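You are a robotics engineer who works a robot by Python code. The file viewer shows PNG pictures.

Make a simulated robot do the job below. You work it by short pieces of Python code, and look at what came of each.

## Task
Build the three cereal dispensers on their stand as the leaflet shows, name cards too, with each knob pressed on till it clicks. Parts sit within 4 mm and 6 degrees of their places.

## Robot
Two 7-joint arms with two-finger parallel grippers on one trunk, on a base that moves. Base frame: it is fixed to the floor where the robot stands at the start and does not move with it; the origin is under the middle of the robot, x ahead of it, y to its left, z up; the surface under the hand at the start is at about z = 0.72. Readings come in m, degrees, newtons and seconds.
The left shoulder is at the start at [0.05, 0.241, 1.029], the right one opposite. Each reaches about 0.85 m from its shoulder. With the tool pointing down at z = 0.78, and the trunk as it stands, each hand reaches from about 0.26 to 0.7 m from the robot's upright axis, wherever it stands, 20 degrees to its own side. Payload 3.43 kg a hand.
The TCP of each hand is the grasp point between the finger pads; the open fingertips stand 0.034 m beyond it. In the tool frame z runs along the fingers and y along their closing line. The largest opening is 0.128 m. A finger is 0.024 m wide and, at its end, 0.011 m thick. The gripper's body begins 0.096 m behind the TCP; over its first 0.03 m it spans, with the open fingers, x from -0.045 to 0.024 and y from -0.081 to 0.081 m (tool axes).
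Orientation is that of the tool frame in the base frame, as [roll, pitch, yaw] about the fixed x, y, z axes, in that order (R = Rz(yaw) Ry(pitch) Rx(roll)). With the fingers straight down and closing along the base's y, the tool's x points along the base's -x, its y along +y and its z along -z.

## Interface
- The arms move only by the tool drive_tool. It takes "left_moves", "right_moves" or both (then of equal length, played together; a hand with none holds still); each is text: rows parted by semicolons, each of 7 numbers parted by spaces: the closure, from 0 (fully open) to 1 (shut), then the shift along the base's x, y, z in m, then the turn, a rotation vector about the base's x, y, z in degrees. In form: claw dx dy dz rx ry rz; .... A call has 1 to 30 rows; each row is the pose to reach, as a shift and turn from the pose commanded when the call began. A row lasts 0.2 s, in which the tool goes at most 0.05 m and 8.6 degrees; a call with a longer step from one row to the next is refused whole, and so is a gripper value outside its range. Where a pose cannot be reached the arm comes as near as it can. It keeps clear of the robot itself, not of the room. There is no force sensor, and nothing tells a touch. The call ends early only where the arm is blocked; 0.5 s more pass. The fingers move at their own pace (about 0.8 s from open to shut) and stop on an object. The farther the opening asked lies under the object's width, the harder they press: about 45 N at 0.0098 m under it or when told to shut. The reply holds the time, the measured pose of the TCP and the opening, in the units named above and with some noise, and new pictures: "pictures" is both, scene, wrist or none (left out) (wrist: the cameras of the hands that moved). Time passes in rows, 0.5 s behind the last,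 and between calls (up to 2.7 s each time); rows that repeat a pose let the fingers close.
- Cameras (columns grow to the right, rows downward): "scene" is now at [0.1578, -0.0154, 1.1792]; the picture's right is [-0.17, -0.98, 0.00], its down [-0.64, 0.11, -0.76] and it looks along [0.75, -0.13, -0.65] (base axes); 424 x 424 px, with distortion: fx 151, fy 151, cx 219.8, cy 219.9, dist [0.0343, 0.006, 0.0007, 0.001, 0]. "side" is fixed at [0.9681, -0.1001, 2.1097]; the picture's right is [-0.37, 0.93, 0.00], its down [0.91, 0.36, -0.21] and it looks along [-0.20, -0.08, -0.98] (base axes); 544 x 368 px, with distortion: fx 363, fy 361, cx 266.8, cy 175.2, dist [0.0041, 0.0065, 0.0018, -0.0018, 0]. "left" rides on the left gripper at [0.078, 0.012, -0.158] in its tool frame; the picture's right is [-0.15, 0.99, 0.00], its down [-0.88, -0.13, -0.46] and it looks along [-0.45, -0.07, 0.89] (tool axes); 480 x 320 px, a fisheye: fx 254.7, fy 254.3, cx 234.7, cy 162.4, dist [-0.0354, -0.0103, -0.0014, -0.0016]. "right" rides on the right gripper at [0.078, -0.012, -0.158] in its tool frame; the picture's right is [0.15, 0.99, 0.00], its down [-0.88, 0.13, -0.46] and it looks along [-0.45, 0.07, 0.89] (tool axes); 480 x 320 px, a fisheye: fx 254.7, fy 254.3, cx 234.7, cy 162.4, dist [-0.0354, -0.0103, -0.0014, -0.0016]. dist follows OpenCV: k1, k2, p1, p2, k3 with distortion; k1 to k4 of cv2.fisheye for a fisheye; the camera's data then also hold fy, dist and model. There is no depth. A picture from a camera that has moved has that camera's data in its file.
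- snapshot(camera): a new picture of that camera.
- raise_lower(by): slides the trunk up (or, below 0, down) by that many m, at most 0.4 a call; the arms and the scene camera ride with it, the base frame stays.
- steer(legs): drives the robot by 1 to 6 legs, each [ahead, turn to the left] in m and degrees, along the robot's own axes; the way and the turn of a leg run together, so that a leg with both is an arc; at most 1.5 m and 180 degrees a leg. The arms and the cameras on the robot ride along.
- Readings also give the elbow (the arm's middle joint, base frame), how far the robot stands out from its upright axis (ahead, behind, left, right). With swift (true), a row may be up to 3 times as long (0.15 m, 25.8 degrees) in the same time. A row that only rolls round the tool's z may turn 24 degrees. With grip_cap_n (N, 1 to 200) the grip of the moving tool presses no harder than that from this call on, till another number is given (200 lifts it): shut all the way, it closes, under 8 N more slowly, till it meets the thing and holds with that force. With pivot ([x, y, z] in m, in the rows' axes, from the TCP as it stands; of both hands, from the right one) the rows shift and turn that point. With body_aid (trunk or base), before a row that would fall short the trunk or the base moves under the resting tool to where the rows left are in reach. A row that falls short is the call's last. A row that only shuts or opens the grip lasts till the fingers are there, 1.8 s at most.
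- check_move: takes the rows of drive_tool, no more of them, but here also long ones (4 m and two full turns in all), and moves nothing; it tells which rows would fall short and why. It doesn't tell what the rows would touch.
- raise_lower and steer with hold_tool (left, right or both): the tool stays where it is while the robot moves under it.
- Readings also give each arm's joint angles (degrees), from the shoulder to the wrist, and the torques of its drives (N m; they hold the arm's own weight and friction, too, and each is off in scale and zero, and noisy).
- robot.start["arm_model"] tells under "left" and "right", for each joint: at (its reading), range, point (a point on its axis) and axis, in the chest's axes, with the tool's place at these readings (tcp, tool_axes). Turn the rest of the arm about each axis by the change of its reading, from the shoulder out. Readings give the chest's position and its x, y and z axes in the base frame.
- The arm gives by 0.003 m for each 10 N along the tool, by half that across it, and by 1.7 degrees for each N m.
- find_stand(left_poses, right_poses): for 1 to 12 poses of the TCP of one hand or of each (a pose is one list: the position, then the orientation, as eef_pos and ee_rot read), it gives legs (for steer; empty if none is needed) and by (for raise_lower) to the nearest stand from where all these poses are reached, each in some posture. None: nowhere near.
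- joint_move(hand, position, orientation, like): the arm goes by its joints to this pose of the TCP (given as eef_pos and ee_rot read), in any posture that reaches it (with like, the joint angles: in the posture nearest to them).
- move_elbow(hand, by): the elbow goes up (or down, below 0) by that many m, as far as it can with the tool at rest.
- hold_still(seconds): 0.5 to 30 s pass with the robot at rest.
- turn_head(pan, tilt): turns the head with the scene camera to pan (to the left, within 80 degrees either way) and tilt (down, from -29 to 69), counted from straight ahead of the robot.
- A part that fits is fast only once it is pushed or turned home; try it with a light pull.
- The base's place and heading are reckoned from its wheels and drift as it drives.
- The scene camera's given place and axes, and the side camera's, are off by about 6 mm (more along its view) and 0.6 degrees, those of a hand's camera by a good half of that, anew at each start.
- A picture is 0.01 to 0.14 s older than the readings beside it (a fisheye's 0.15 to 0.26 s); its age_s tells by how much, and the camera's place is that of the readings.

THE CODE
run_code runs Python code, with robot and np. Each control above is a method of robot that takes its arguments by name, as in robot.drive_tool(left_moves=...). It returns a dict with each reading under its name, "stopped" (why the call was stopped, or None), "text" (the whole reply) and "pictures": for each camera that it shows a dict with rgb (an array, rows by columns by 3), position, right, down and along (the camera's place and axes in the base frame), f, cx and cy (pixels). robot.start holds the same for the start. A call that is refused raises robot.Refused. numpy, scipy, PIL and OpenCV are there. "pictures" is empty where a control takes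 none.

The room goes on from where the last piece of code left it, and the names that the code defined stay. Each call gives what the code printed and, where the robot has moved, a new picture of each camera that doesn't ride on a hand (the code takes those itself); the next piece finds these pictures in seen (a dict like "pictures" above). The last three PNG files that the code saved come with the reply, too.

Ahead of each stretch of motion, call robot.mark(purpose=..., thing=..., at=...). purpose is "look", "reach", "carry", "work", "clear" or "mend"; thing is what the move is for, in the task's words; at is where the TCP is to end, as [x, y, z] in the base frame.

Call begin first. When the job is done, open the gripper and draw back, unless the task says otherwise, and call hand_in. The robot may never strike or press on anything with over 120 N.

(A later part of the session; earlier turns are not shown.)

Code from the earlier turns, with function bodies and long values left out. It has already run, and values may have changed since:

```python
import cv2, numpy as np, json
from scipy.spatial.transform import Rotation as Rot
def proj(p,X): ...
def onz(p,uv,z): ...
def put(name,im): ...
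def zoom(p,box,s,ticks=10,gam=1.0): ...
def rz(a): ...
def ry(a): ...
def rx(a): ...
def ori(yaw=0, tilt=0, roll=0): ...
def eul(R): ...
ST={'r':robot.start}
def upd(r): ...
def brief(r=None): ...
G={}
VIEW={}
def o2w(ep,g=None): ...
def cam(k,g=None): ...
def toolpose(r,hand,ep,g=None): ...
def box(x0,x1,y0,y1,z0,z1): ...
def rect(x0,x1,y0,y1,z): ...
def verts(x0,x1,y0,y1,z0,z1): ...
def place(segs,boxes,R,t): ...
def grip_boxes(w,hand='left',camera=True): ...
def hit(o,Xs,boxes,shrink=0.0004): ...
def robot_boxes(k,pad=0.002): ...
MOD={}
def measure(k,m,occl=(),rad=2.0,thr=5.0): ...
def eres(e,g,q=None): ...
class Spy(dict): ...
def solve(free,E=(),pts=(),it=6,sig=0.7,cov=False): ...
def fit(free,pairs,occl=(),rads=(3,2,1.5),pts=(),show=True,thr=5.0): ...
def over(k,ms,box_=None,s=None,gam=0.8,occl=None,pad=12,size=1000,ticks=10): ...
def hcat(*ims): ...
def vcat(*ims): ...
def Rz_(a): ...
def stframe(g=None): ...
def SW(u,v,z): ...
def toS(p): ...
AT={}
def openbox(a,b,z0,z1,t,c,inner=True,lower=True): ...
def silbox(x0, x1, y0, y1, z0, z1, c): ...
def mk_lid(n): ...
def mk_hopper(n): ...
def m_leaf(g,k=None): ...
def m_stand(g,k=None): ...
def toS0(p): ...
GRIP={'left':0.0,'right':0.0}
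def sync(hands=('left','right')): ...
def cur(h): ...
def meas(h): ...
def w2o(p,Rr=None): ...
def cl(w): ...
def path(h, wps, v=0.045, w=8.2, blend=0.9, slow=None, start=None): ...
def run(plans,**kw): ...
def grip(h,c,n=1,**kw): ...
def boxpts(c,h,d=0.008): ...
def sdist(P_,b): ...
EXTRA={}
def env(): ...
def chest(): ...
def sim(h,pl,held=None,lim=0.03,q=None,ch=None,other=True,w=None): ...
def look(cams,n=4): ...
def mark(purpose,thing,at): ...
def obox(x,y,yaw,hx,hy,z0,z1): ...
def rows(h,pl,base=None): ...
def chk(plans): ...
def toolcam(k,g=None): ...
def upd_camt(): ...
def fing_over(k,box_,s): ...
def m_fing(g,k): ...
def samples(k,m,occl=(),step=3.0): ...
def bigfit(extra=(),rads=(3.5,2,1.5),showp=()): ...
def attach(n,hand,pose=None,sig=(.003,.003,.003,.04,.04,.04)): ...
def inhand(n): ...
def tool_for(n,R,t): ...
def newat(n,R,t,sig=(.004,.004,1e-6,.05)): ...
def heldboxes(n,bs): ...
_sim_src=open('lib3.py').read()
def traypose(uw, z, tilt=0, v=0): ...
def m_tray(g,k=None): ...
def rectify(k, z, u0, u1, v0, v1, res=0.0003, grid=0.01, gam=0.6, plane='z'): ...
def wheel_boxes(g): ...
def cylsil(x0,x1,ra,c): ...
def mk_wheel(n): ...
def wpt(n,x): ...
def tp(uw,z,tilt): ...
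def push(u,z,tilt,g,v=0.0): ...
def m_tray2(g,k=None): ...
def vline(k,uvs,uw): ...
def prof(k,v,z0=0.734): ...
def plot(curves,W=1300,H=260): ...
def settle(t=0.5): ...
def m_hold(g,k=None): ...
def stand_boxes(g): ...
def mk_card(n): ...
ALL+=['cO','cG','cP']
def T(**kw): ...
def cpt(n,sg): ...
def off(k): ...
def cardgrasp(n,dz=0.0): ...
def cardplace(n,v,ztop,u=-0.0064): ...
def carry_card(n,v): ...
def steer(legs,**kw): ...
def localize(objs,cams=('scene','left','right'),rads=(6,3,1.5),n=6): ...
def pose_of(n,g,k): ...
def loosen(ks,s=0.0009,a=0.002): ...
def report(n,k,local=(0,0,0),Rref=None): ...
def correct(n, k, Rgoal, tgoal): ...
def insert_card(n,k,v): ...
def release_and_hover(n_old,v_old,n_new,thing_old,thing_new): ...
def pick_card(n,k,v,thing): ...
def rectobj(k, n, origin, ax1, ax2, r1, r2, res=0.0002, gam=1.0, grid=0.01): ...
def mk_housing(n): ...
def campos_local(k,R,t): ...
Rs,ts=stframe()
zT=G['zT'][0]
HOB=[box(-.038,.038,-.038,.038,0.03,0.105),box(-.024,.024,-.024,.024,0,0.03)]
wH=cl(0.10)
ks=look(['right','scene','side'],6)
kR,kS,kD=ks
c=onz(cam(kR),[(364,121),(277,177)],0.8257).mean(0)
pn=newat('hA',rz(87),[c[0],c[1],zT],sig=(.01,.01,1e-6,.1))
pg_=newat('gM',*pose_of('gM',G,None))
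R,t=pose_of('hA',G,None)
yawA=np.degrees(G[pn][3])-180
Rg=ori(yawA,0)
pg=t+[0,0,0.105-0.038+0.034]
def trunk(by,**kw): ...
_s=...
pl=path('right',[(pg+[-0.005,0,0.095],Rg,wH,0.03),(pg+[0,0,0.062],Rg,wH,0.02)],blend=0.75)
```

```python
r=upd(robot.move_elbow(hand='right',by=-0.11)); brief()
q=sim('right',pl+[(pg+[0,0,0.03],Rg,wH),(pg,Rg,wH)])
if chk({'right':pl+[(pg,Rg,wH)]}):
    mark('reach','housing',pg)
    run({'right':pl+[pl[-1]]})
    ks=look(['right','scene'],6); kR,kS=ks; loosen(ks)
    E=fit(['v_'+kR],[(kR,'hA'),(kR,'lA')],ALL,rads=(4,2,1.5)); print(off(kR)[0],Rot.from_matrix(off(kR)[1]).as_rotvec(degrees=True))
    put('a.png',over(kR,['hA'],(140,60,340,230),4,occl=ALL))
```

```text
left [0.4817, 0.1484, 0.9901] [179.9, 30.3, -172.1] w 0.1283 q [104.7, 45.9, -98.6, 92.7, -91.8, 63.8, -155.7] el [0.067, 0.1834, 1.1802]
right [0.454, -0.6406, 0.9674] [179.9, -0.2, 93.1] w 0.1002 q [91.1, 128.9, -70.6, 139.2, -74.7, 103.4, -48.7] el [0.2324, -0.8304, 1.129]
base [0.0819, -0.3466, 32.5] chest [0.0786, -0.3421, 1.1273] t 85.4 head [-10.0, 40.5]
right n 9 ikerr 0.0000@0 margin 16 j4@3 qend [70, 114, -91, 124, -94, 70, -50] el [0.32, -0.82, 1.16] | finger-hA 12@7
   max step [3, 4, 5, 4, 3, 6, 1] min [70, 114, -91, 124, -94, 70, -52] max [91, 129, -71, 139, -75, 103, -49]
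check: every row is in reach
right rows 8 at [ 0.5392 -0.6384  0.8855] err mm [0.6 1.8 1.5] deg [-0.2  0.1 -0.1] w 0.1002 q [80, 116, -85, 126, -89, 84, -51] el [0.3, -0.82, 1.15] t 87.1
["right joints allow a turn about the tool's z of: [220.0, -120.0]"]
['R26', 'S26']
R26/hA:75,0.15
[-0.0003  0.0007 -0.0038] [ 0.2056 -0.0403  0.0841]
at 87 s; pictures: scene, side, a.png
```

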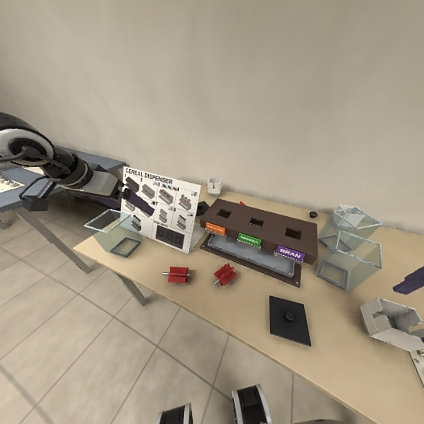

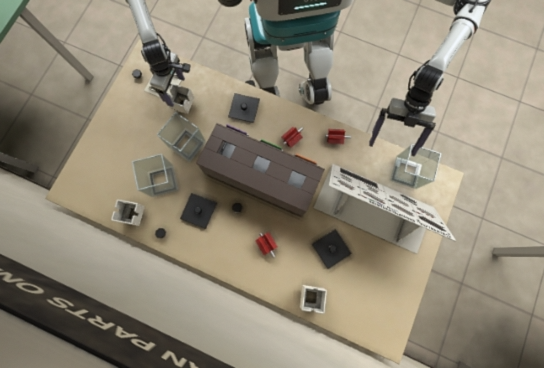

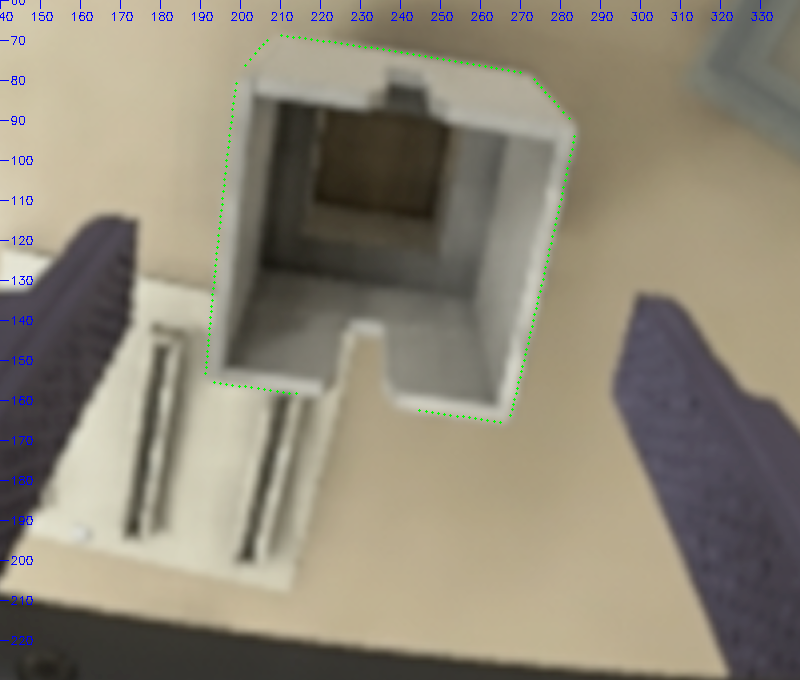

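```python
o,oR=off(kR); o[2]=-0.002
pl=path('right',[(pg+o,Rg,wH,0.02)],blend=0.7)
run({'right':pl+[(pg+o,Rg,1.0)]},grip_cap_n=20)
R,t=pose_of('hA',G,None); p0,R0=cur('right')
pin=attach('hA','right',(R,t+o),sig=(.002,.0007,.002,.006,.01,.006))
# the housing's x ends up along -u
RhA=Rs@rz(180)
def hoplace(n,v,dz,Rh): return tool_for(n,Rh,SW(G['hole'][0],v,G['std'][0]+dz))
pH,RH=hoplace('hA',0,0.008,RhA); print(eul(RH))
pl=path('right',[(p0+[0,0,0.04],R0,1,0.025),(p0+[-0.005,0.03,0.13],rz(10)@R0,1,0.03),(p0+[0.02,0.14,0.195],rz(40)@R0,1,0.025),(pH+[-0.04,-0.07,0.035],rz(-8)@RH,1,0.03),(pH+[0,0,0.018],RH,1,0.03),(pH,RH,1,0.015)],blend=0.75)
sim('right',pl,heldboxes('hA',HOB),w=0.076,lim=0.04); chk({'right':pl})
```

```text
right rows 7 at [ 0.5377 -0.6396  0.8219] err mm [-0.5 -0.1  1.9] deg [-0.3  0.2  0.2] w 0.0757 q [78, 114, -97, 124, -96, 73, -50] el [0.32, -0.82, 1.15] t 90.8
["right joints allow a turn about the tool's z of: [220.0, -120.0]"]
[180.0, 0.0, 177.86]
right n 24 ikerr 0.0000@12 margin 1 j6@13 qend [99, 33, -88, 68, -86, 99, -110] el [0.56, -0.5, 1.18] | held-table 4@0, held-stand 8@23, held-rack 33@0, held-gM 36@7, held-cP 39@13
   max step [3, 6, 6, 7, 3, 5, 6] min [76, 33, -97, 68, -96, 72, -110] max [99, 116, -54, 128, -77, 114, -50]
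check: every row is in reach
at 91 s; pictures: scene, side
```

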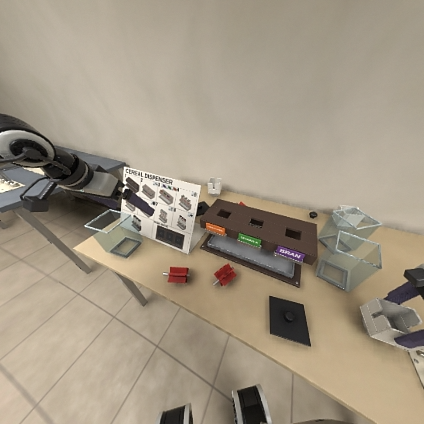

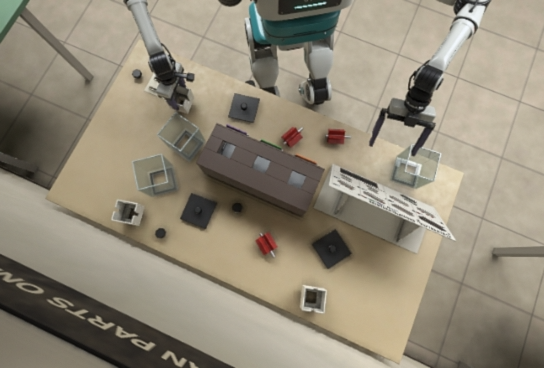

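```python
pl=path('right',[(p0+[0,0,0.04],R0,1,0.025),((0.515,-0.56,0.89),rz(15)@R0,1,0.03),((0.51,-0.42,0.935),ry(-6)@rz(45)@R0,1,0.03),((0.565,-0.29,1.018),ry(-9)@rz(-15)@RH,1,0.035),(pH+[-0.005,0,0.022],RH,1,0.03),(pH,RH,1,0.015)],blend=0.75)
sim('right',pl,heldboxes('hA',HOB),w=0.076,lim=0.04)
if chk({'right':pl}):
    mark('carry','housing',hoplace('hA',0,-0.029,RhA)[0])
    run({'right':pl+[pl[-1]]})
    ks=look(['right','left','scene','side'],6); kR,kL,kS,kD=ks; loosen(ks)
    E=fit([pin]+['v_'+k for k in ks],[(k,m) for k in ks for m in('hA','stand')]+[(k,'hold') for k in ks[:3]],ALL+['leaf'],rads=(3,2,1.5))
    report('hA',kR,Rref=rz(180)); print(off(kR)[0])
    put('a.png',hcat(over(kR,['hA','stand','hold'],(130,20,350,235),3.6,occl=ALL),over(kS,['hA','stand'],(235,165,285,225),9,occl=ALL),over(kL,['hA','stand'],(0,150,70,250),6,occl=ALL)))
```

```text
right n 23 ikerr 0.0000@8 margin 5 j4@8 qend [101, 33, -91, 68, -83, 98, -110] el [0.56, -0.5, 1.18] | held-table 4@0, held-stand 8@22, held-cP 17@13, held-rack 33@0, held-cG 33@17
   max step [4, 7, 4, 10, 2, 3, 10] min [76, 33, -97, 68, -96, 72, -110] max [101, 115, -71, 139, -83, 106, -45]
check: every row is in reach
right rows 24 at [ 0.6873 -0.2351  0.991 ] err mm [-0.1  1.2  0.9] deg [-0.1 -0.5  0.1] w 0.0756 q [97, 33, -84, 68, -88, 101, -110] el [0.56, -0.5, 1.17] t 95.7
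["right joints allow a turn about the tool's z of: [280.0, -60.0]"]
['R27', 'L27', 'S27', 'D27']
in15_hA [ 0.0007  0.0001 -0.0003 -0.002   0.01    0.0014] sd [0.0002 0.0003 0.0002 0.0034 0.002  0.0023]
R27/hA:107,0.11 R27/stand:144,0.23 L27/hA:45,0.22 L27/stand:71,0.07 S27/hA:20,0.08 S27/stand:97,0.08 D27/hA:9,0.41 D27/stand:38,0.13 R27/hold:133,0.36 L27/hold:29,0.17 S27/hold:30,0.18
hA in stand frame [0.0755 0.0009 0.8916] rot [0.08 0.28 0.01]
[ 0.0004 -0.0009 -0.0023]
at 96 s; pictures: scene, side, a.png
```

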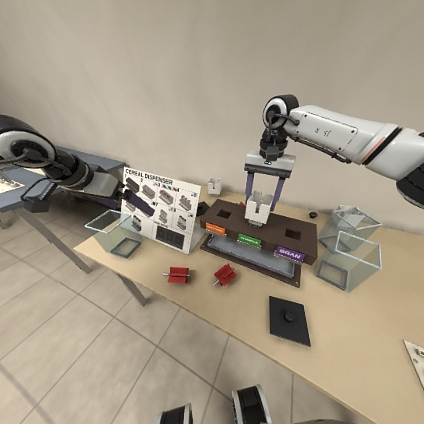

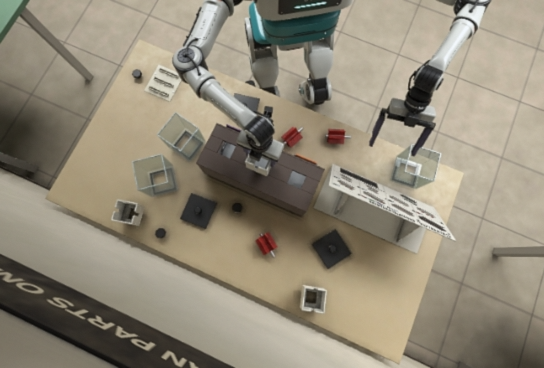

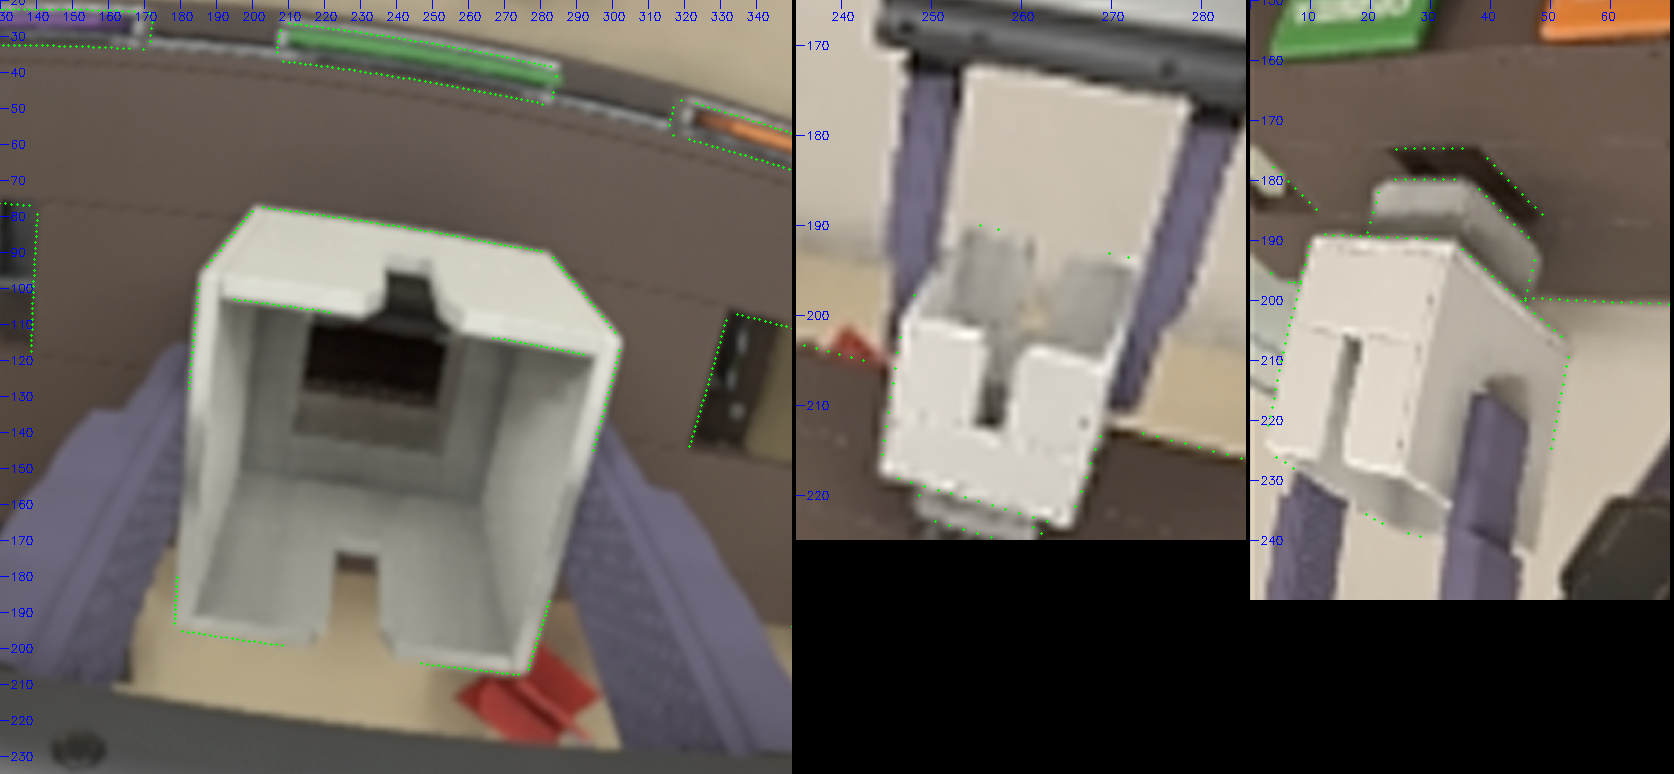

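```python
def seat(h,n,k,Rgoal,tgoal,v=0.009,first=0.25):
    p2,R2=correct(n,k,Rgoal,tgoal); p0,R0=cur(h); p1=p2.copy(); p1[2]=p0[2]+(p2[2]-p0[2])*first*0.5
    print('shift',(p2-p0).round(4),'turn',Rot.from_matrix(R2@R0.T).as_rotvec(degrees=True).round(2))
    return path(h,[(p1,R2,GRIP[h],0.005),(p2,R2,GRIP[h],v)],blend=0.5)
pl=seat('right','hA',kR,RhA,SW(G['hole'][0],0,G['std'][0]-0.029))
run({'right':pl+[pl[-1]]})
ks=look(['right','left','scene'],6); kR,kL,kS=ks; loosen(ks)
put('a.png',hcat(over(kR,['hA','stand'],(130,20,350,235),2.6,occl=ALL),over(kS,['hA','stand'],(235,185,285,240),9,occl=ALL),over(kL,['hA','stand'],(0,150,70,250),5.5,occl=ALL)))
```

```text
shift [ 0.0001 -0.0008 -0.0395] turn [-0.09 -0.28 -0.01]
right rows 8 at [ 0.6864 -0.2373  0.9526] err mm [-1.1 -0.2  2.1] deg [ 0.2 -0.   0.1] w 0.0756 q [94, 34, -85, 70, -90, 97, -109] el [0.56, -0.51, 1.15] t 97.6
["right joints allow a turn about the tool's z of: [280.0, -60.0]"]
['R28', 'L28', 'S28']
at 98 s; pictures: scene, side, a.png
```

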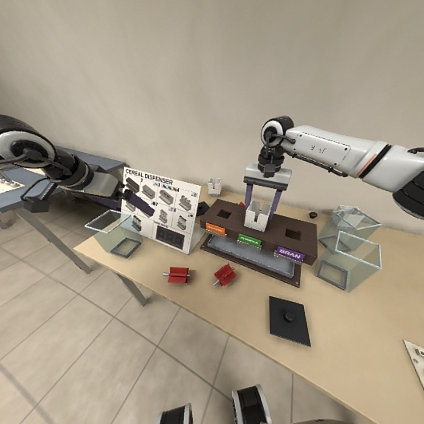

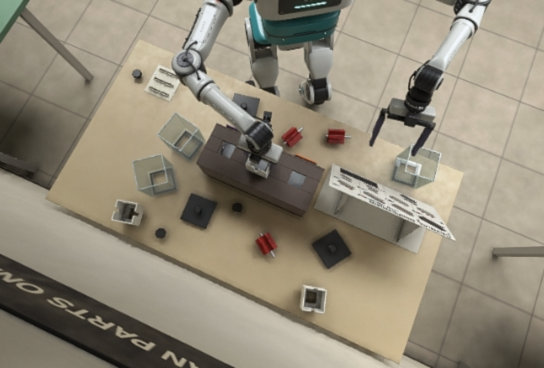

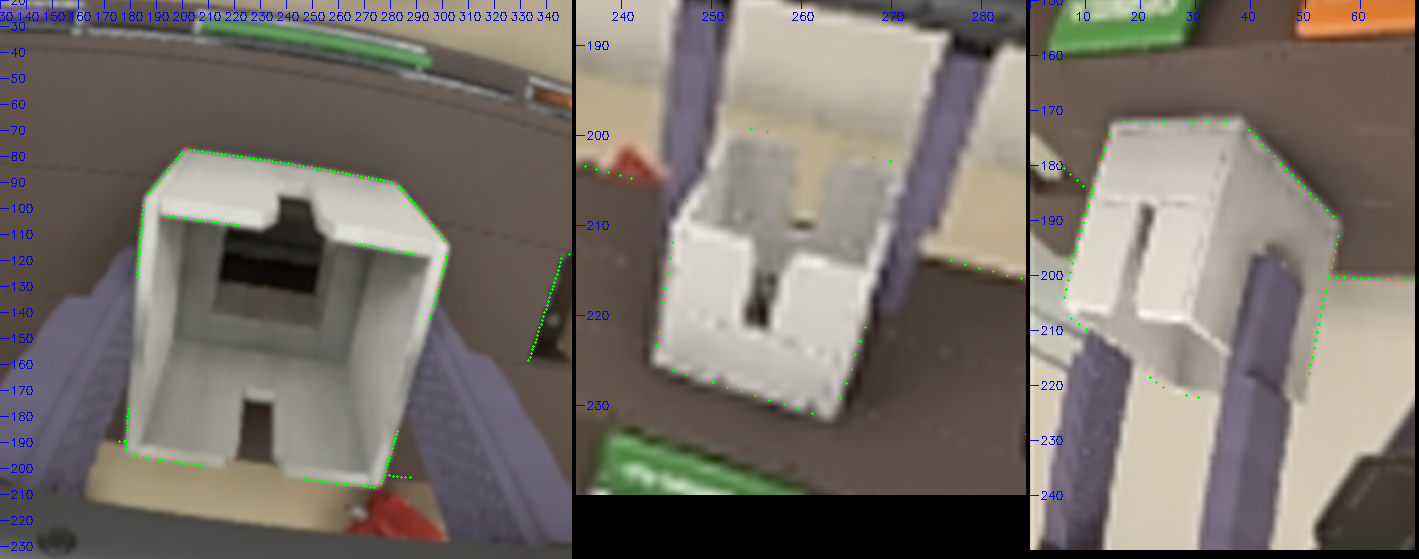

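```python
def CH(b): return (np.array([b[0],b[1],b[3]]),rz(b[2]))
def inchest(p,R,ch=None):
    cp,cR=ch or chest(); cR=rz(np.degrees(np.arctan2(cR[1,0],cR[0,0]))); o=cp+cR@np.array([p[0],p[1],0]); o[2]=p[2]; return o,cR@R
TRV_R=((0.50,-0.36,1.09),ori(-15,15,-110)); TRV_L=((0.42,0.22,1.09),ori(0,10,100))
p0,R0=cur('right'); pl0,Rl0=cur('left')
newat('hA',RhA,SW(G['hole'][0],0,G['std'][0]-0.029),sig=(.002,.002,.001,.03))
g0=GRIP['right']; GRIP['right']=wH
plR=[(p0,R0,wH)]+path('right',[(p0+[0,0,0.05],R0,wH,0.025),(p0+[-0.01,-0.02,0.10],rz(-12)@R0,wH),(*inchest(*TRV_R),wH)],blend=0.75); GRIP['right']=g0
plL=path('left',[(pl0+[-0.05,-0.03,0.06],ry(8)@rz(20)@Rl0,0),(*inchest(*TRV_L),wH)])
qR=sim('right',plR); qL=sim('left',plL); chk({'right':plR,'left':plL})
R,t=pose_of('hB',G,None); yawB=np.degrees(G['hB'][3])-90
for b in[(0.135,-0.50,50,1.11),(0.135,-0.53,52,1.11)]:
  for tilt in(22,28):
    print(b,tilt)
    Rg=ori(yawB,tilt,180); pg=t+[0,0,0.105-0.030]-0.034*Rg[:,2]
    st0=inchest(*TRV_R,ch=CH(b))
    pl=path('right',[(pg+[-0.06,-0.01,0.14],Rg,wH),(pg-0.07*Rg[:,2],Rg,wH),(pg,Rg,wH)],start=st0)
    q=sim('right',pl,q=qR,ch=CH(b),other=False)
    Rk=ori(5,tilt+6,180); pk=np.array([1.042,-0.497,zT+0.012])-0.034*Rk[:,2]
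    sim('right',path('right',[(pk+[-0.02,0,0.2],Rk,0.5),(pk,Rk,0.5)],start=st0),q=qR,ch=CH(b),other=False)
print(onz(cam('D0'),(160.3,232.8),0.746),onz(cam('D0'),(236.7,207),0.746),onz(cam('D0'),(136.3,73.3),0.746))
```

```text
right n 17 ikerr 0.0000@5 margin 12 j6@5 qend [121, 59, -97, 94, -85, 98, -21] el [0.52, -0.65, 1.22] | finger-hA 11@2
   max step [4, 3, 1, 3, 2, 2, 8] min [94, 34, -97, 69, -90, 96, -110] max [121, 59, -85, 94, -79, 103, -21]
left n 19 ikerr 0.0000@0 margin 19 j6@18 qend [126, 51, -98, 111, -70, 96, -20] el [0.02, 0.18, 1.26] | 
   max step [4, 1, 0, 2, 2, 7, 9] min [104, 42, -98, 93, -94, 64, -156] max [126, 51, -97, 111, -70, 96, -20]
check: every row is in reach
(0.135, -0.5, 50, 1.11) 22
right n 18 ikerr 0.0000@0 margin 17 j6@3 qend [87, 77, -101, 50, -87, 57, 14] el [0.64, -0.74, 1.1] | finger-hB 12@15, body-gF 16@17, finger-gF 26@14
   max step [6, 4, 3, 7, 5, 8, 4] min [87, 59, -102, 50, -102, 57, -21] max [123, 90, -95, 95, -84, 101, 21]
right n 20 ikerr 0.0000@0 margin 20 j6@3 qend [75, 56, -95, 37, -96, 48, 33] el [0.66, -0.64, 1.06] | finger-table 6@19, finger-kB 7@18, body-gF 17@19, body-hB 23@19
   max step [6, 3, 1, 6, 2, 6, 5] min [75, 56, -99, 37, -104, 48, -21] max [123, 71, -95, 94, -84, 100, 38]
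(0.135, -0.5, 50, 1.11) 28
right n 18 ikerr 0.0000@0 margin 18 j6@3 qend [88, 82, -104, 61, -93, 50, 22] el [0.62, -0.77, 1.1] | body-gF 9@16, finger-hB 12@15, finger-gF 15@17
   max step [5, 5, 4, 7, 4, 8, 5] min [88, 59, -105, 61, -105, 50, -21] max [123, 94, -95, 98, -84, 100, 26]
right n 20 ikerr 0.0000@0 margin 21 j6@3 qend [75, 61, -99, 49, -107, 42, 47] el [0.66, -0.66, 1.06] | body-gF 0@19, finger-table 5@19, finger-kB 7@18, arm-gF 16@19, body-hB 22@19
   max step [6, 3, 1, 5, 3, 6, 6] min [75, 58, -100, 49, -111, 42, -21] max [123, 74, -97, 94, -84, 100, 49]
(0.135, -0.53, 52, 1.11) 22
right n 18 ikerr 0.0000@0 margin 16 j6@3 qend [87, 78, -101, 52, -89, 58, 18] el [0.64, -0.76, 1.1] | finger-hB 12@15, body-gF 16@17, finger-gF 26@14
   max step [6, 4, 3, 7, 5, 8, 5] min [87, 59, -102, 52, -103, 58, -21] max [123, 90, -95, 96, -84, 101, 25]
right n 20 ikerr 0.0000@0 margin 20 j6@3 qend [75, 56, -96, 37, -97, 48, 36] el [0.66, -0.64, 1.06] | finger-table 6@19, finger-kB 7@18, body-gF 17@19, body-hB 23@19
   max step [6, 3, 1, 6, 2, 6, 5] min [75, 56, -99, 37, -105, 48, -21] max [123, 71, -96, 94, -84, 100, 40]
(0.135, -0.53, 52, 1.11) 28
right n 18 ikerr 0.0000@0 margin 18 j6@3 qend [88, 83, -104, 63, -95, 50, 26] el [0.63, -0.78, 1.1] | body-gF 9@16, finger-hB 12@15, finger-gF 15@17
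   max step [5, 5, 4, 7, 4, 8, 5] min [88, 59, -105, 63, -106, 50, -21] max [123, 95, -95, 99, -84, 100, 30]
right n 20 ikerr 0.0000@0 margin 21 j6@3 qend [75, 61, -99, 49, -108, 43, 50] el [0.66, -0.67, 1.06] | body-gF 0@19, finger-table 5@19, finger-kB 7@18, arm-gF 16@19, body-hB 22@19
   max step [6, 3, 1, 5, 3, 6, 6] min [75, 58, -100, 49, -112, 43, -21] max [123, 74, -97, 94, -84, 100, 51]
[ 1.0405 -0.4971  0.746 ] [ 0.8463 -0.272   0.746 ] [ 0.4899 -0.8676  0.746 ]
at 98 s; pictures: scene, side
```

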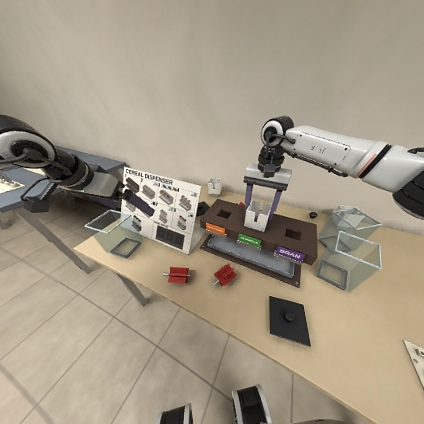

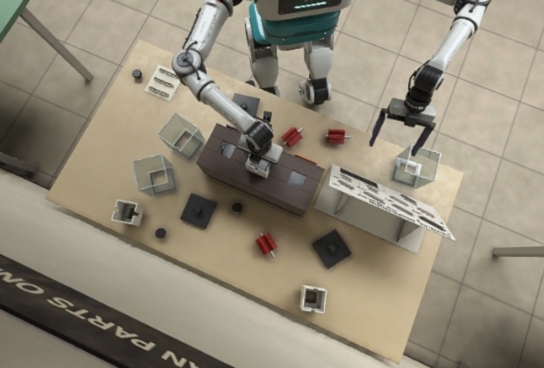

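```python
mark('clear','housing',plR[-1][0])
run({'right':plR,'left':plL})
Rg=ori(yawB,22,180); pgB=pose_of('hB',G,None)[1]+[0,0,0.075]-0.034*Rg[:,2]
mark('reach','housing',pgB)
steer([[0,55.2],[-0.227,0],[0,-41.6],[0.09,0]])
```

```text
right rows 19 at [ 0.6926 -0.3749  1.0914] err mm [-0.9  0.7  1.4] deg [-0.3  0.1  0.1] w 0.0996 q [111, 58, -84, 93, -89, 104, -21] el [0.52, -0.65, 1.2] t 101.9
left rows 19 at [0.3164 0.0731 1.0907] err mm [0.6 1.3 0.7] deg [ 0.1 -0.   0. ] w 0.0999 q [126, 50, -97, 110, -70, 97, -20] el [0.02, 0.17, 1.25] t 101.9
["left joints allow a turn about the tool's z of: [150.0, -210.0]", "right joints allow a turn about the tool's z of: [190.0, -150.0]"]
left [0.2656, -0.051, 1.0905] [-170.1, -1.8, -34.2] w 0.0999 q [126.8, 50.3, -98.1, 109.8, -69.8, 96.2, -20.7] el [-0.0519, -0.0234, 1.2551]
right [0.7388, -0.3961, 1.0916] [165.9, -4.8, 101.9] w 0.0996 q [111.3, 58.4, -83.9, 93.0, -89.0, 104.1, -21.2] el [0.6382, -0.6972, 1.1994]
base [0.1321, -0.5123, 46.0] chest [0.1319, -0.5099, 1.1298] t 109.0 head [-10.0, 40.6]
at 109 s; pictures: scene, side
```

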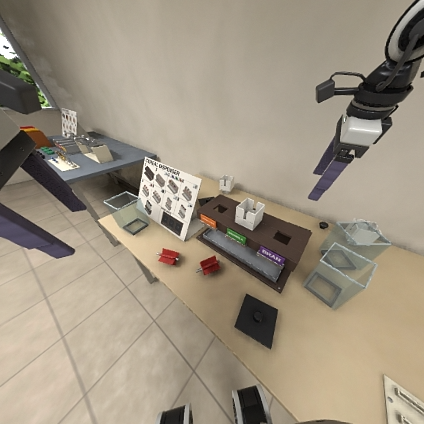

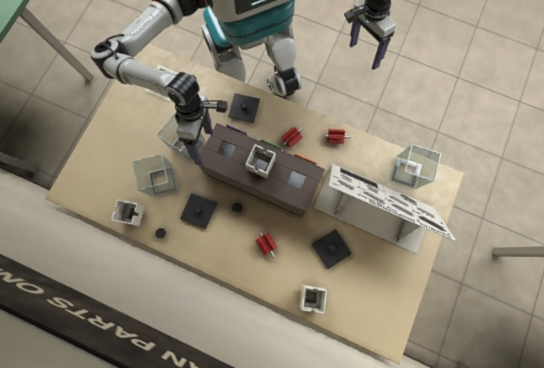

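```python
ks=localize(['stand','hold','lA','w1','w2','hA','lB','cO','cG','cP'],rads=(7,4,2,1.5)); kS,kL,kR=ks
put('a.png',hcat(over(kR,['stand','hA','lB','hB','gF','gM'],(0,0,480,240),2.2,occl=ALL,ticks=20),over(kS,['stand','hA','lA','w2'],(185,185,320,350),3.2,occl=ALL,ticks=20)))
EXTRA.update(k1=[obox(0.488,-0.8665,0,.019,.019,zT,zT+.028)],kB=[obox(1.0405,-0.497,0,.019,.019,zT,zT+.028)],kC=[obox(0.8463,-0.272,0,.019,.019,zT,zT+.028)])
Rg=ori(yawB,22,180); pg=pose_of('hB',G,None)[1]+[0,0,0.075]-0.034*Rg[:,2]
pl=path('right',[((0.90,-0.52,1.03),rz(25)@Rg,wH),(pg-0.11*Rg[:,2]+[0.015,0.01,0.0],Rg,wH,0.035),(pg-0.065*Rg[:,2]+[0.01,0,0.0],Rg,wH,0.025)])
sim('right',pl+path('right',[(pg,Rg,wH)],start=pl[-1][:2])); chk({'right':pl+[(pg,Rg,wH)]})
```

```text
['S29', 'L29', 'R29']
e3 [-0.0012 -0.0003 -0.0059] sd [0.0005 0.0005 0.0012]
S29/stand:97,0.12 S29/hold:30,0.24 S29/lA:45,0.09 S29/w1:19,0.32 S29/w2:22,0.34 S29/hA:21,0.11 S29/lB:6,0.23 S29/cO:6,0.28 S29/cG:8,0.25 S29/cP:10,0.10 L29/w1:59,0.21 R29/stand:57,0.24 R29/hold:3,0.63 R29/lA:55,0.15 R29/hA:22,0.86 R29/lB:57,0.31 R29/cP:21,0.56
right n 22 ikerr 0.0000@0 margin 17 j6@3 qend [78, 65, -90, 40, -89, 58, 11] el [0.63, -0.73, 1.1] | finger-hB 11@19, body-gF 16@21, finger-gF 27@21
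   max step [4, 3, 1, 4, 2, 3, 4] min [78, 58, -92, 40, -97, 58, -21] max [112, 75, -84, 93, -89, 104, 18]
check: every row is in reach
at 109 s; pictures: scene, side, a.png
```

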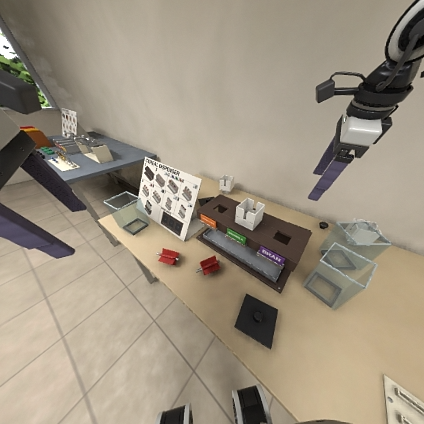

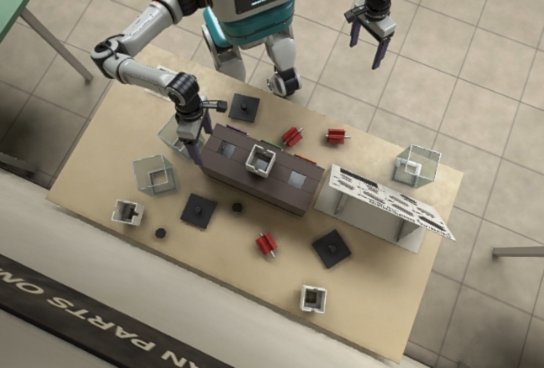

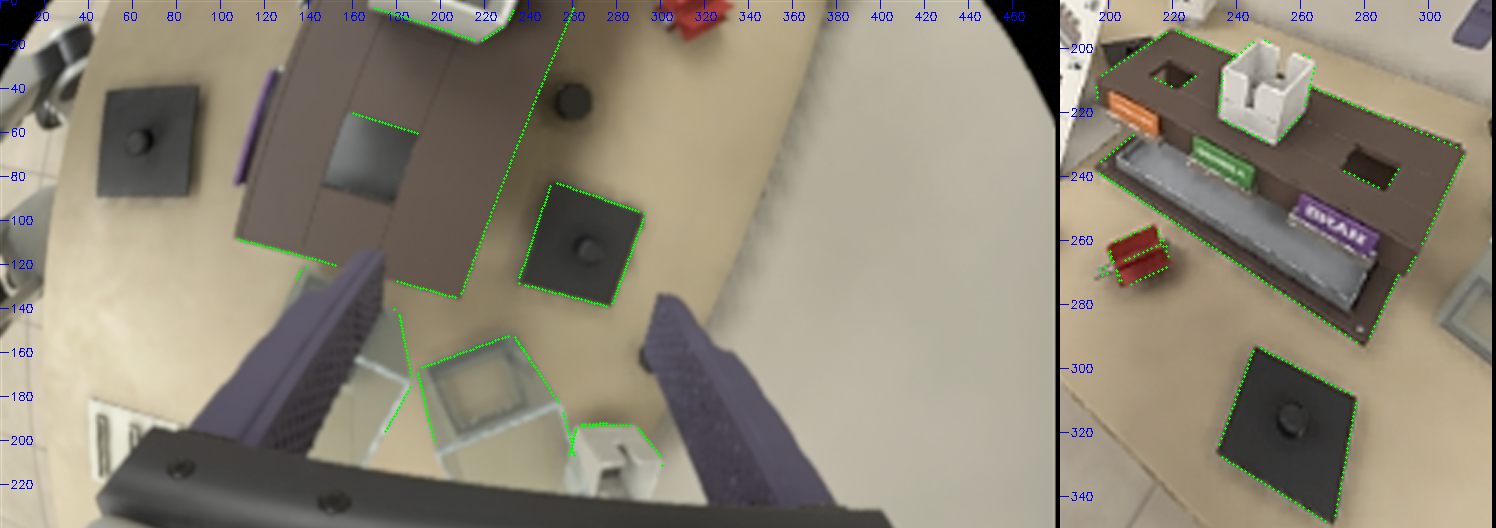

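```python
run({'right':pl+[pl[-1]]})
ks=look(['right','side'],6); kR,kD=ks; loosen(ks)
E=fit(['v_'+kR,'hB','gF','lB'],[(kR,'hB'),(kR,'gF'),(kR,'lB'),('R29','hB'),('R29','gF'),('R29','lB'),('D0','hB'),('D0','gF'),('D0','lB')],ALL,rads=(4,2,1.5)); print(off(kR)[0],Rot.from_matrix(off(kR)[1]).as_rotvec(degrees=True))
put('a.png',hcat(over(kR,['hB','gF','lB'],(0,20,400,240),3,occl=ALL,ticks=20),zoom(VIEW[kD]['p'],(100,130,190,245),5.5,10)))
```

```text
right rows 19 at [ 0.9889 -0.6334  0.8876] err mm [-1.1 -1.  -0.2] deg [ 0.3 -0.   0.2] w 0.0996 q [86, 72, -90, 51, -94, 65, 16] el [0.63, -0.76, 1.12] t 113.0
["right joints allow a turn about the tool's z of: [150.0, -180.0]"]
['R30', 'D30']
hB [ 1.0166 -0.6256  0.      1.7598] sd [0.0005 0.0004 0.     0.0051]
gF [ 0.8566 -0.5844  0.      0.6101] sd [0.0005 0.0007 0.     0.0148]
lB [ 0.9107 -0.4046  0.      0.0162] sd [0.0004 0.0003 0.     0.0071]
R30/hB:49,0.15 R30/lB:44,0.23 R29/hB:23,0.43 R29/gF:41,0.57 R29/lB:57,0.13 D0/hB:19,0.27 D0/gF:40,0.44 D0/lB:28,0.13
[ 0.0029  0.0023 -0.0012] [-0.2632 -0.0116 -0.0107]
at 113 s; pictures: scene, side, a.png
```

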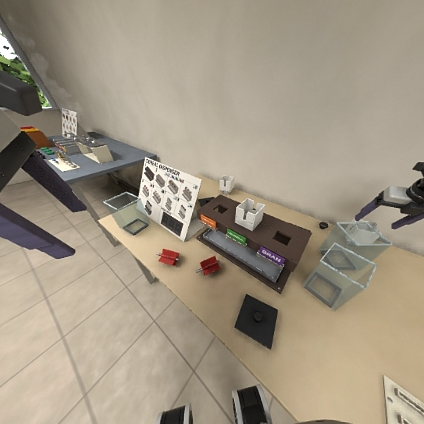

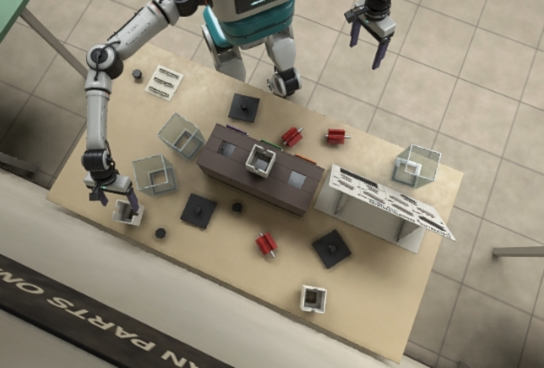

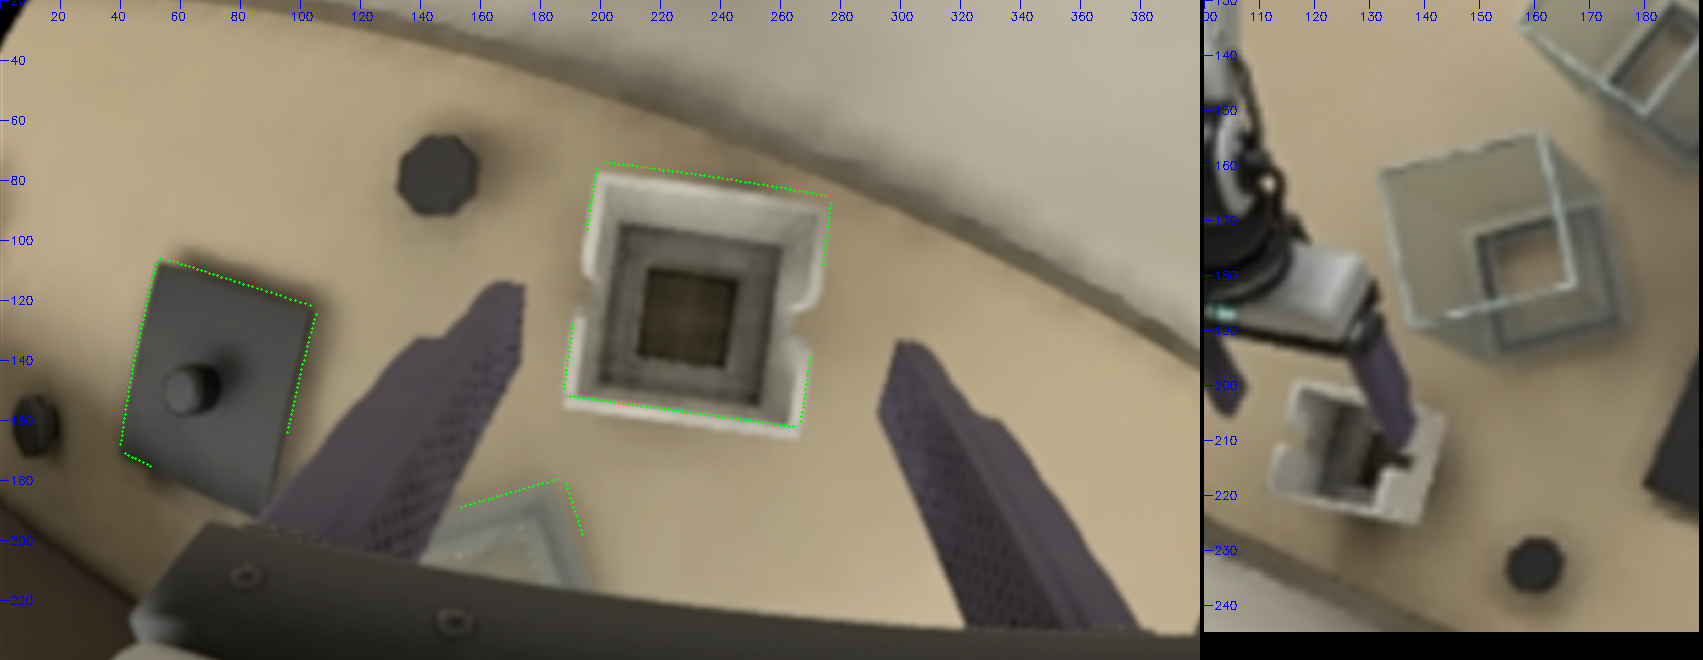

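```python
def refit_here(n,k,shift=(0,0),rads=(2,1.5),sig=(.004,.004,1e-6,.05),thr=5.0,extra=()):
    R,t=pose_of(n,G,None); pn=newat(n,R,t+[shift[0],shift[1],0],sig=sig); VIEW[k]['at']=dict(AT)
    fit([pn],[(k,n)],ALL,rads=rads,thr=thr); return pn
G['v_'+kR][:]=0
pn=refit_here('hB',kR,(-0.0055,-0.002))
put('a.png',over(kR,['hB'],(180,65,290,175),5,occl=ALL)); o,oR=off(kR); print(o)
R,t=pose_of('hB',G,None); yawB=np.degrees(G[pn][3])-90
Rg=ori(yawB,22,180); pg=t+[0,0,0.074]-0.034*Rg[:,2]+o
pl=path('right',[(pg,Rg,wH,0.018)],blend=0.7); sim('right',pl)
```

```text
at17_hB [ 1.0109 -0.6267  0.      1.7652] sd [0.0003 0.0002 0.     0.006 ]
R30/hB:49,0.16
[ 0.0015  0.002  -0.0014]
right n 6 ikerr 0.0000@0 margin 40 j4@5 qend [76, 66, -88, 42, -90, 57, 11] el [0.63, -0.73, 1.1] | finger-hB 11@5, body-gF 14@5, finger-gF 22@5
   max step [2, 2, 0, 3, 1, 2, 1] min [76, 66, -90, 42, -94, 57, 11] max [86, 72, -88, 51, -90, 65, 16]
at 113 s; pictures: a.png
```

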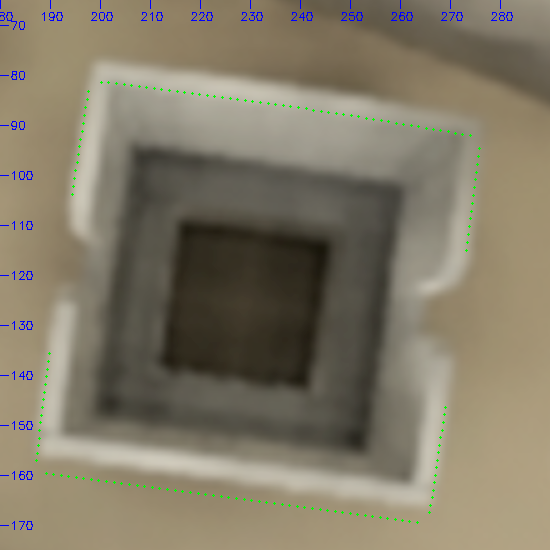

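```python
def coarse(pn,k,n,rng=0.006,step=0.0006,dims=(0,1)):
    I,T,uv,d=samples(k,n,ALL); nrm=np.stack([-d[:,1],d[:,0]],1); img=VIEW[k]['img']; q=cam(k); x0=G[pn].copy(); best=(-1,None)
    def P(g):
        s=MOD[n](g,k)[0]; return proj(q,s[I,0]+(s[I,1]-s[I,0])*T[:,None])
    J=[]
    for a in dims:
        g=dict(G); x=x0.copy(); x[a]+=1e-3; g[pn]=x; J.append((P(g)-uv)/1e-3)
    sm=lambda p:cv2.remap(img,p[None,:,0].astype(np.float32),p[None,:,1].astype(np.float32),cv2.INTER_LINEAR)[0]
    for a in np.arange(-rng,rng+1e-9,step):
        for b in np.arange(-rng,rng+1e-9,step):
            p=uv+J[0]*a+J[1]*b; sc=np.sqrt(np.linalg.norm(sm(p+0.6*nrm)-sm(p-0.6*nrm),axis=1)).sum()
            if sc>best[0]: best=(sc,a,b)
    G[pn][dims[0]]+=best[1]; G[pn][dims[1]]+=best[2]; print('coarse',np.round(best[1:],4))
def refit_here(n,k,shift=(0,0),rads=(2,1.5),sig=(.006,.006,1e-6,.05),thr=5.0,rng=0.006):
    R,t=pose_of(n,G,None); pn=newat(n,R,t+[shift[0],shift[1],0],sig=sig); VIEW[k]['at']=dict(AT)
    coarse(pn,k,n,rng); fit([pn],[(k,n)],ALL,rads=rads,thr=thr); return pn
pn=refit_here('hB',kR)
put('a.png',over(kR,['hB'],(180,65,290,175),4,occl=ALL))
R,t=pose_of('hB',G,None); yawB=np.degrees(G[pn][3])-90
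Rg=ori(yawB,22,180); pg=t+[0,0,0.074]-0.034*Rg[:,2]+o
pl=path('right',[(pg,Rg,wH,0.018)],blend=0.7); sim('right',pl)
```

```text
coarse [0.0036 0.0006]
at18_hB [ 1.0144 -0.626   0.      1.7619] sd [0.0001 0.0002 0.     0.0042]
R30/hB:76,0.30
right n 6 ikerr 0.0000@0 margin 38 j4@5 qend [77, 65, -88, 40, -90, 58, 10] el [0.63, -0.72, 1.1] | finger-hB 11@5, body-gF 15@5, finger-gF 26@5
   max step [2, 2, 0, 3, 1, 2, 2] min [77, 65, -90, 40, -94, 58, 10] max [86, 72, -88, 51, -90, 65, 16]
at 113 s; pictures: a.png
```

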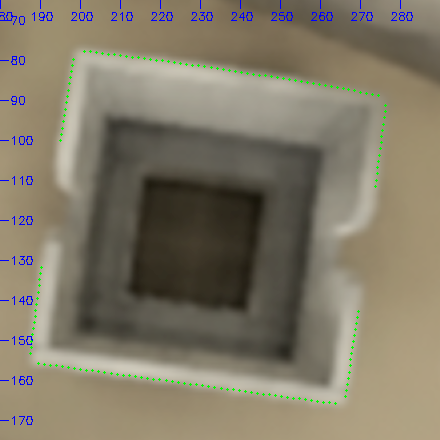

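```python
run({'right':pl+[(pg,Rg,1.0)]},grip_cap_n=20)
w=ST['r']['right_grip_width']; assert 0.072<w<0.079,w
p0,R0=cur('right')
pin=attach('hB','right',(R,t+o),sig=(.002,.0007,.002,.006,.015,.006))
pH,RH=hoplace('hB',-0.1348,0.008,RhA)
pl=path('right',[(p0+[0,0,0.04],R0,1,0.025),(p0+[-0.01,0.01,0.17],R0,1,0.04),((0.89,-0.53,1.035),rz(22)@R0,1,0.04),(pH+[0.05,-0.03,0.04],rz(-12)@RH,1,0.035),(pH+[0.003,0,0.022],RH,1,0.03),(pH,RH,1,0.015)],blend=0.75)
sim('right',pl,heldboxes('hB',HOB),w=0.076,lim=0.04)
if chk({'right':pl}):
    mark('carry','housing',hoplace('hB',-0.1348,-0.029,RhA)[0])
    run({'right':pl+[pl[-1]]})
    ks=look(['right','scene','side'],6); kR,kS,kD=ks; loosen(ks)
    coarse(pin,kR,'hB',0.004)
    E=fit([pin]+['v_'+k for k in ks],[(k,m) for k in ks for m in('hB','stand')]+[(kR,'hA'),(kS,'hA'),(kR,'cP'),(kR,'cG')],ALL+['leaf'],rads=(3,2,1.5))
    report('hB',kR,Rref=rz(180)); print(off(kR)[0])
    put('a.png',hcat(over(kR,['hB','hA','stand'],(100,0,370,235),3.6,occl=ALL),over(kS,['hB','stand'],(262,185,320,255),9,occl=ALL)))
```

```text
right rows 7 at [ 1.0027 -0.6271  0.8259] err mm [-0.8 -0.7  0.7] deg [ 0.4 -0.1  0.1] w 0.0758 q [77, 66, -89, 41, -89, 57, 11] el [0.64, -0.73, 1.1] t 116.2
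["right joints allow a turn about the tool's z of: [160.0, -180.0]"]
right n 20 ikerr 0.0000@10 margin 27 j6@10 qend [97, 72, -83, 108, -82, 80, -5] el [0.62, -0.76, 1.15] | held-table 5@0, held-stand 8@19, body-gF 18@0, held-gF 24@7, finger-gF 27@0
   max step [5, 3, 1, 9, 3, 5, 3] min [77, 66, -89, 40, -101, 57, -5] max [103, 77, -81, 108, -81, 88, 15]
check: every row is in reach
right rows 21 at [ 0.6826 -0.3834  0.9948] err mm [0.8 0.3 0.2] deg [ 0.1  0.1 -0.3] w 0.0758 q [101, 72, -87, 108, -80, 80, -5] el [0.62, -0.76, 1.15] t 120.6
["right joints allow a turn about the tool's z of: [170.0, -160.0]"]
['R31', 'S31', 'D31']
coarse [ 0.0014 -0.0004]
in19_hB [ 0.0013  0.     -0.0015 -0.0024 -0.0054 -0.0019] sd [0.0006 0.0004 0.0004 0.0042 0.0074 0.0028]
R31/hB:88,0.13 R31/stand:73,0.32 S31/hB:27,0.26 S31/stand:88,0.10 D31/hB:13,0.18 D31/stand:32,0.19 R31/hA:47,0.33 S31/hA:21,0.12 R31/cP:12,0.14 R31/cG:18,0.50
hB in stand frame [ 0.0768 -0.1331  0.8932] rot [-0.06  0.15 -0.21]
[-0.0012 -0.0005 -0.0022]
at 121 s; pictures: scene, side, a.png
```

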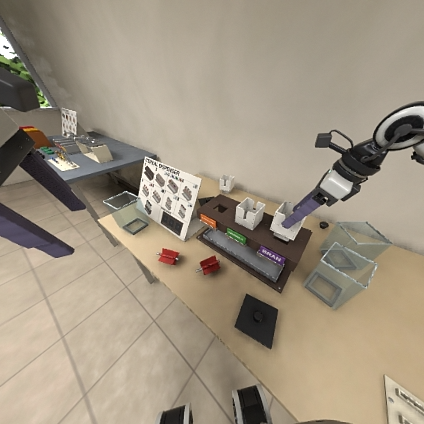

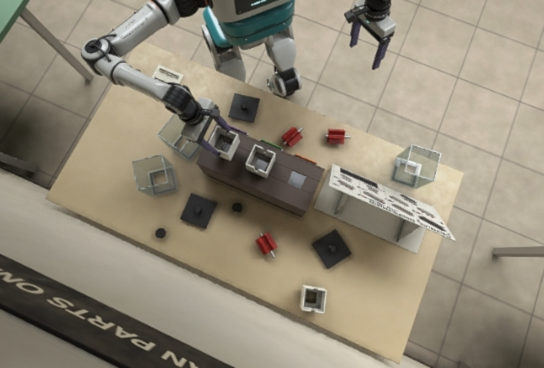

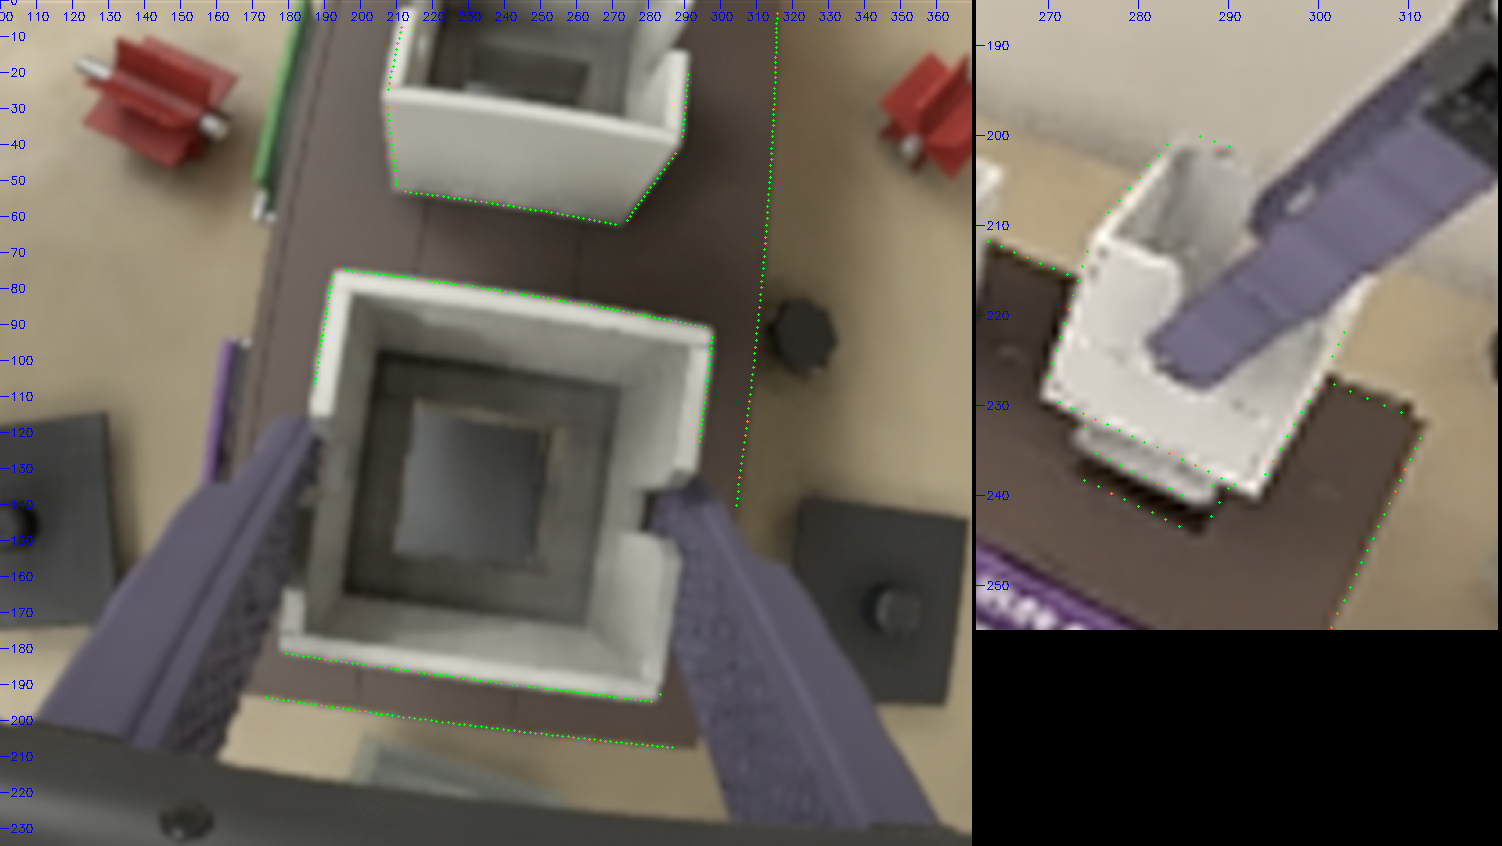

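```python
pl=seat('right','hB',kR,RhA,SW(G['hole'][0],-0.1348,G['std'][0]-0.029))
run({'right':pl+[pl[-1]]})
ks=look(['right','scene'],6); kR,kS=ks; loosen(ks)
put('a.png',hcat(over(kR,['hB','hA','stand'],(100,0,370,235),2.6,occl=ALL),over(kS,['hB','stand'],(262,195,320,255),9,occl=ALL)))
```

```text
shift [-0.001  -0.0017 -0.0412] turn [ 0.05 -0.15  0.21]
right rows 8 at [ 0.6819 -0.3843  0.9565] err mm [1.  1.1 3.1] deg [-0.   0.5  0. ] w 0.0758 q [96, 73, -89, 110, -83, 74, -6] el [0.62, -0.77, 1.14] t 122.3
["right joints allow a turn about the tool's z of: [170.0, -160.0]"]
['R32', 'S32']
at 122 s; pictures: scene, side, a.png
```

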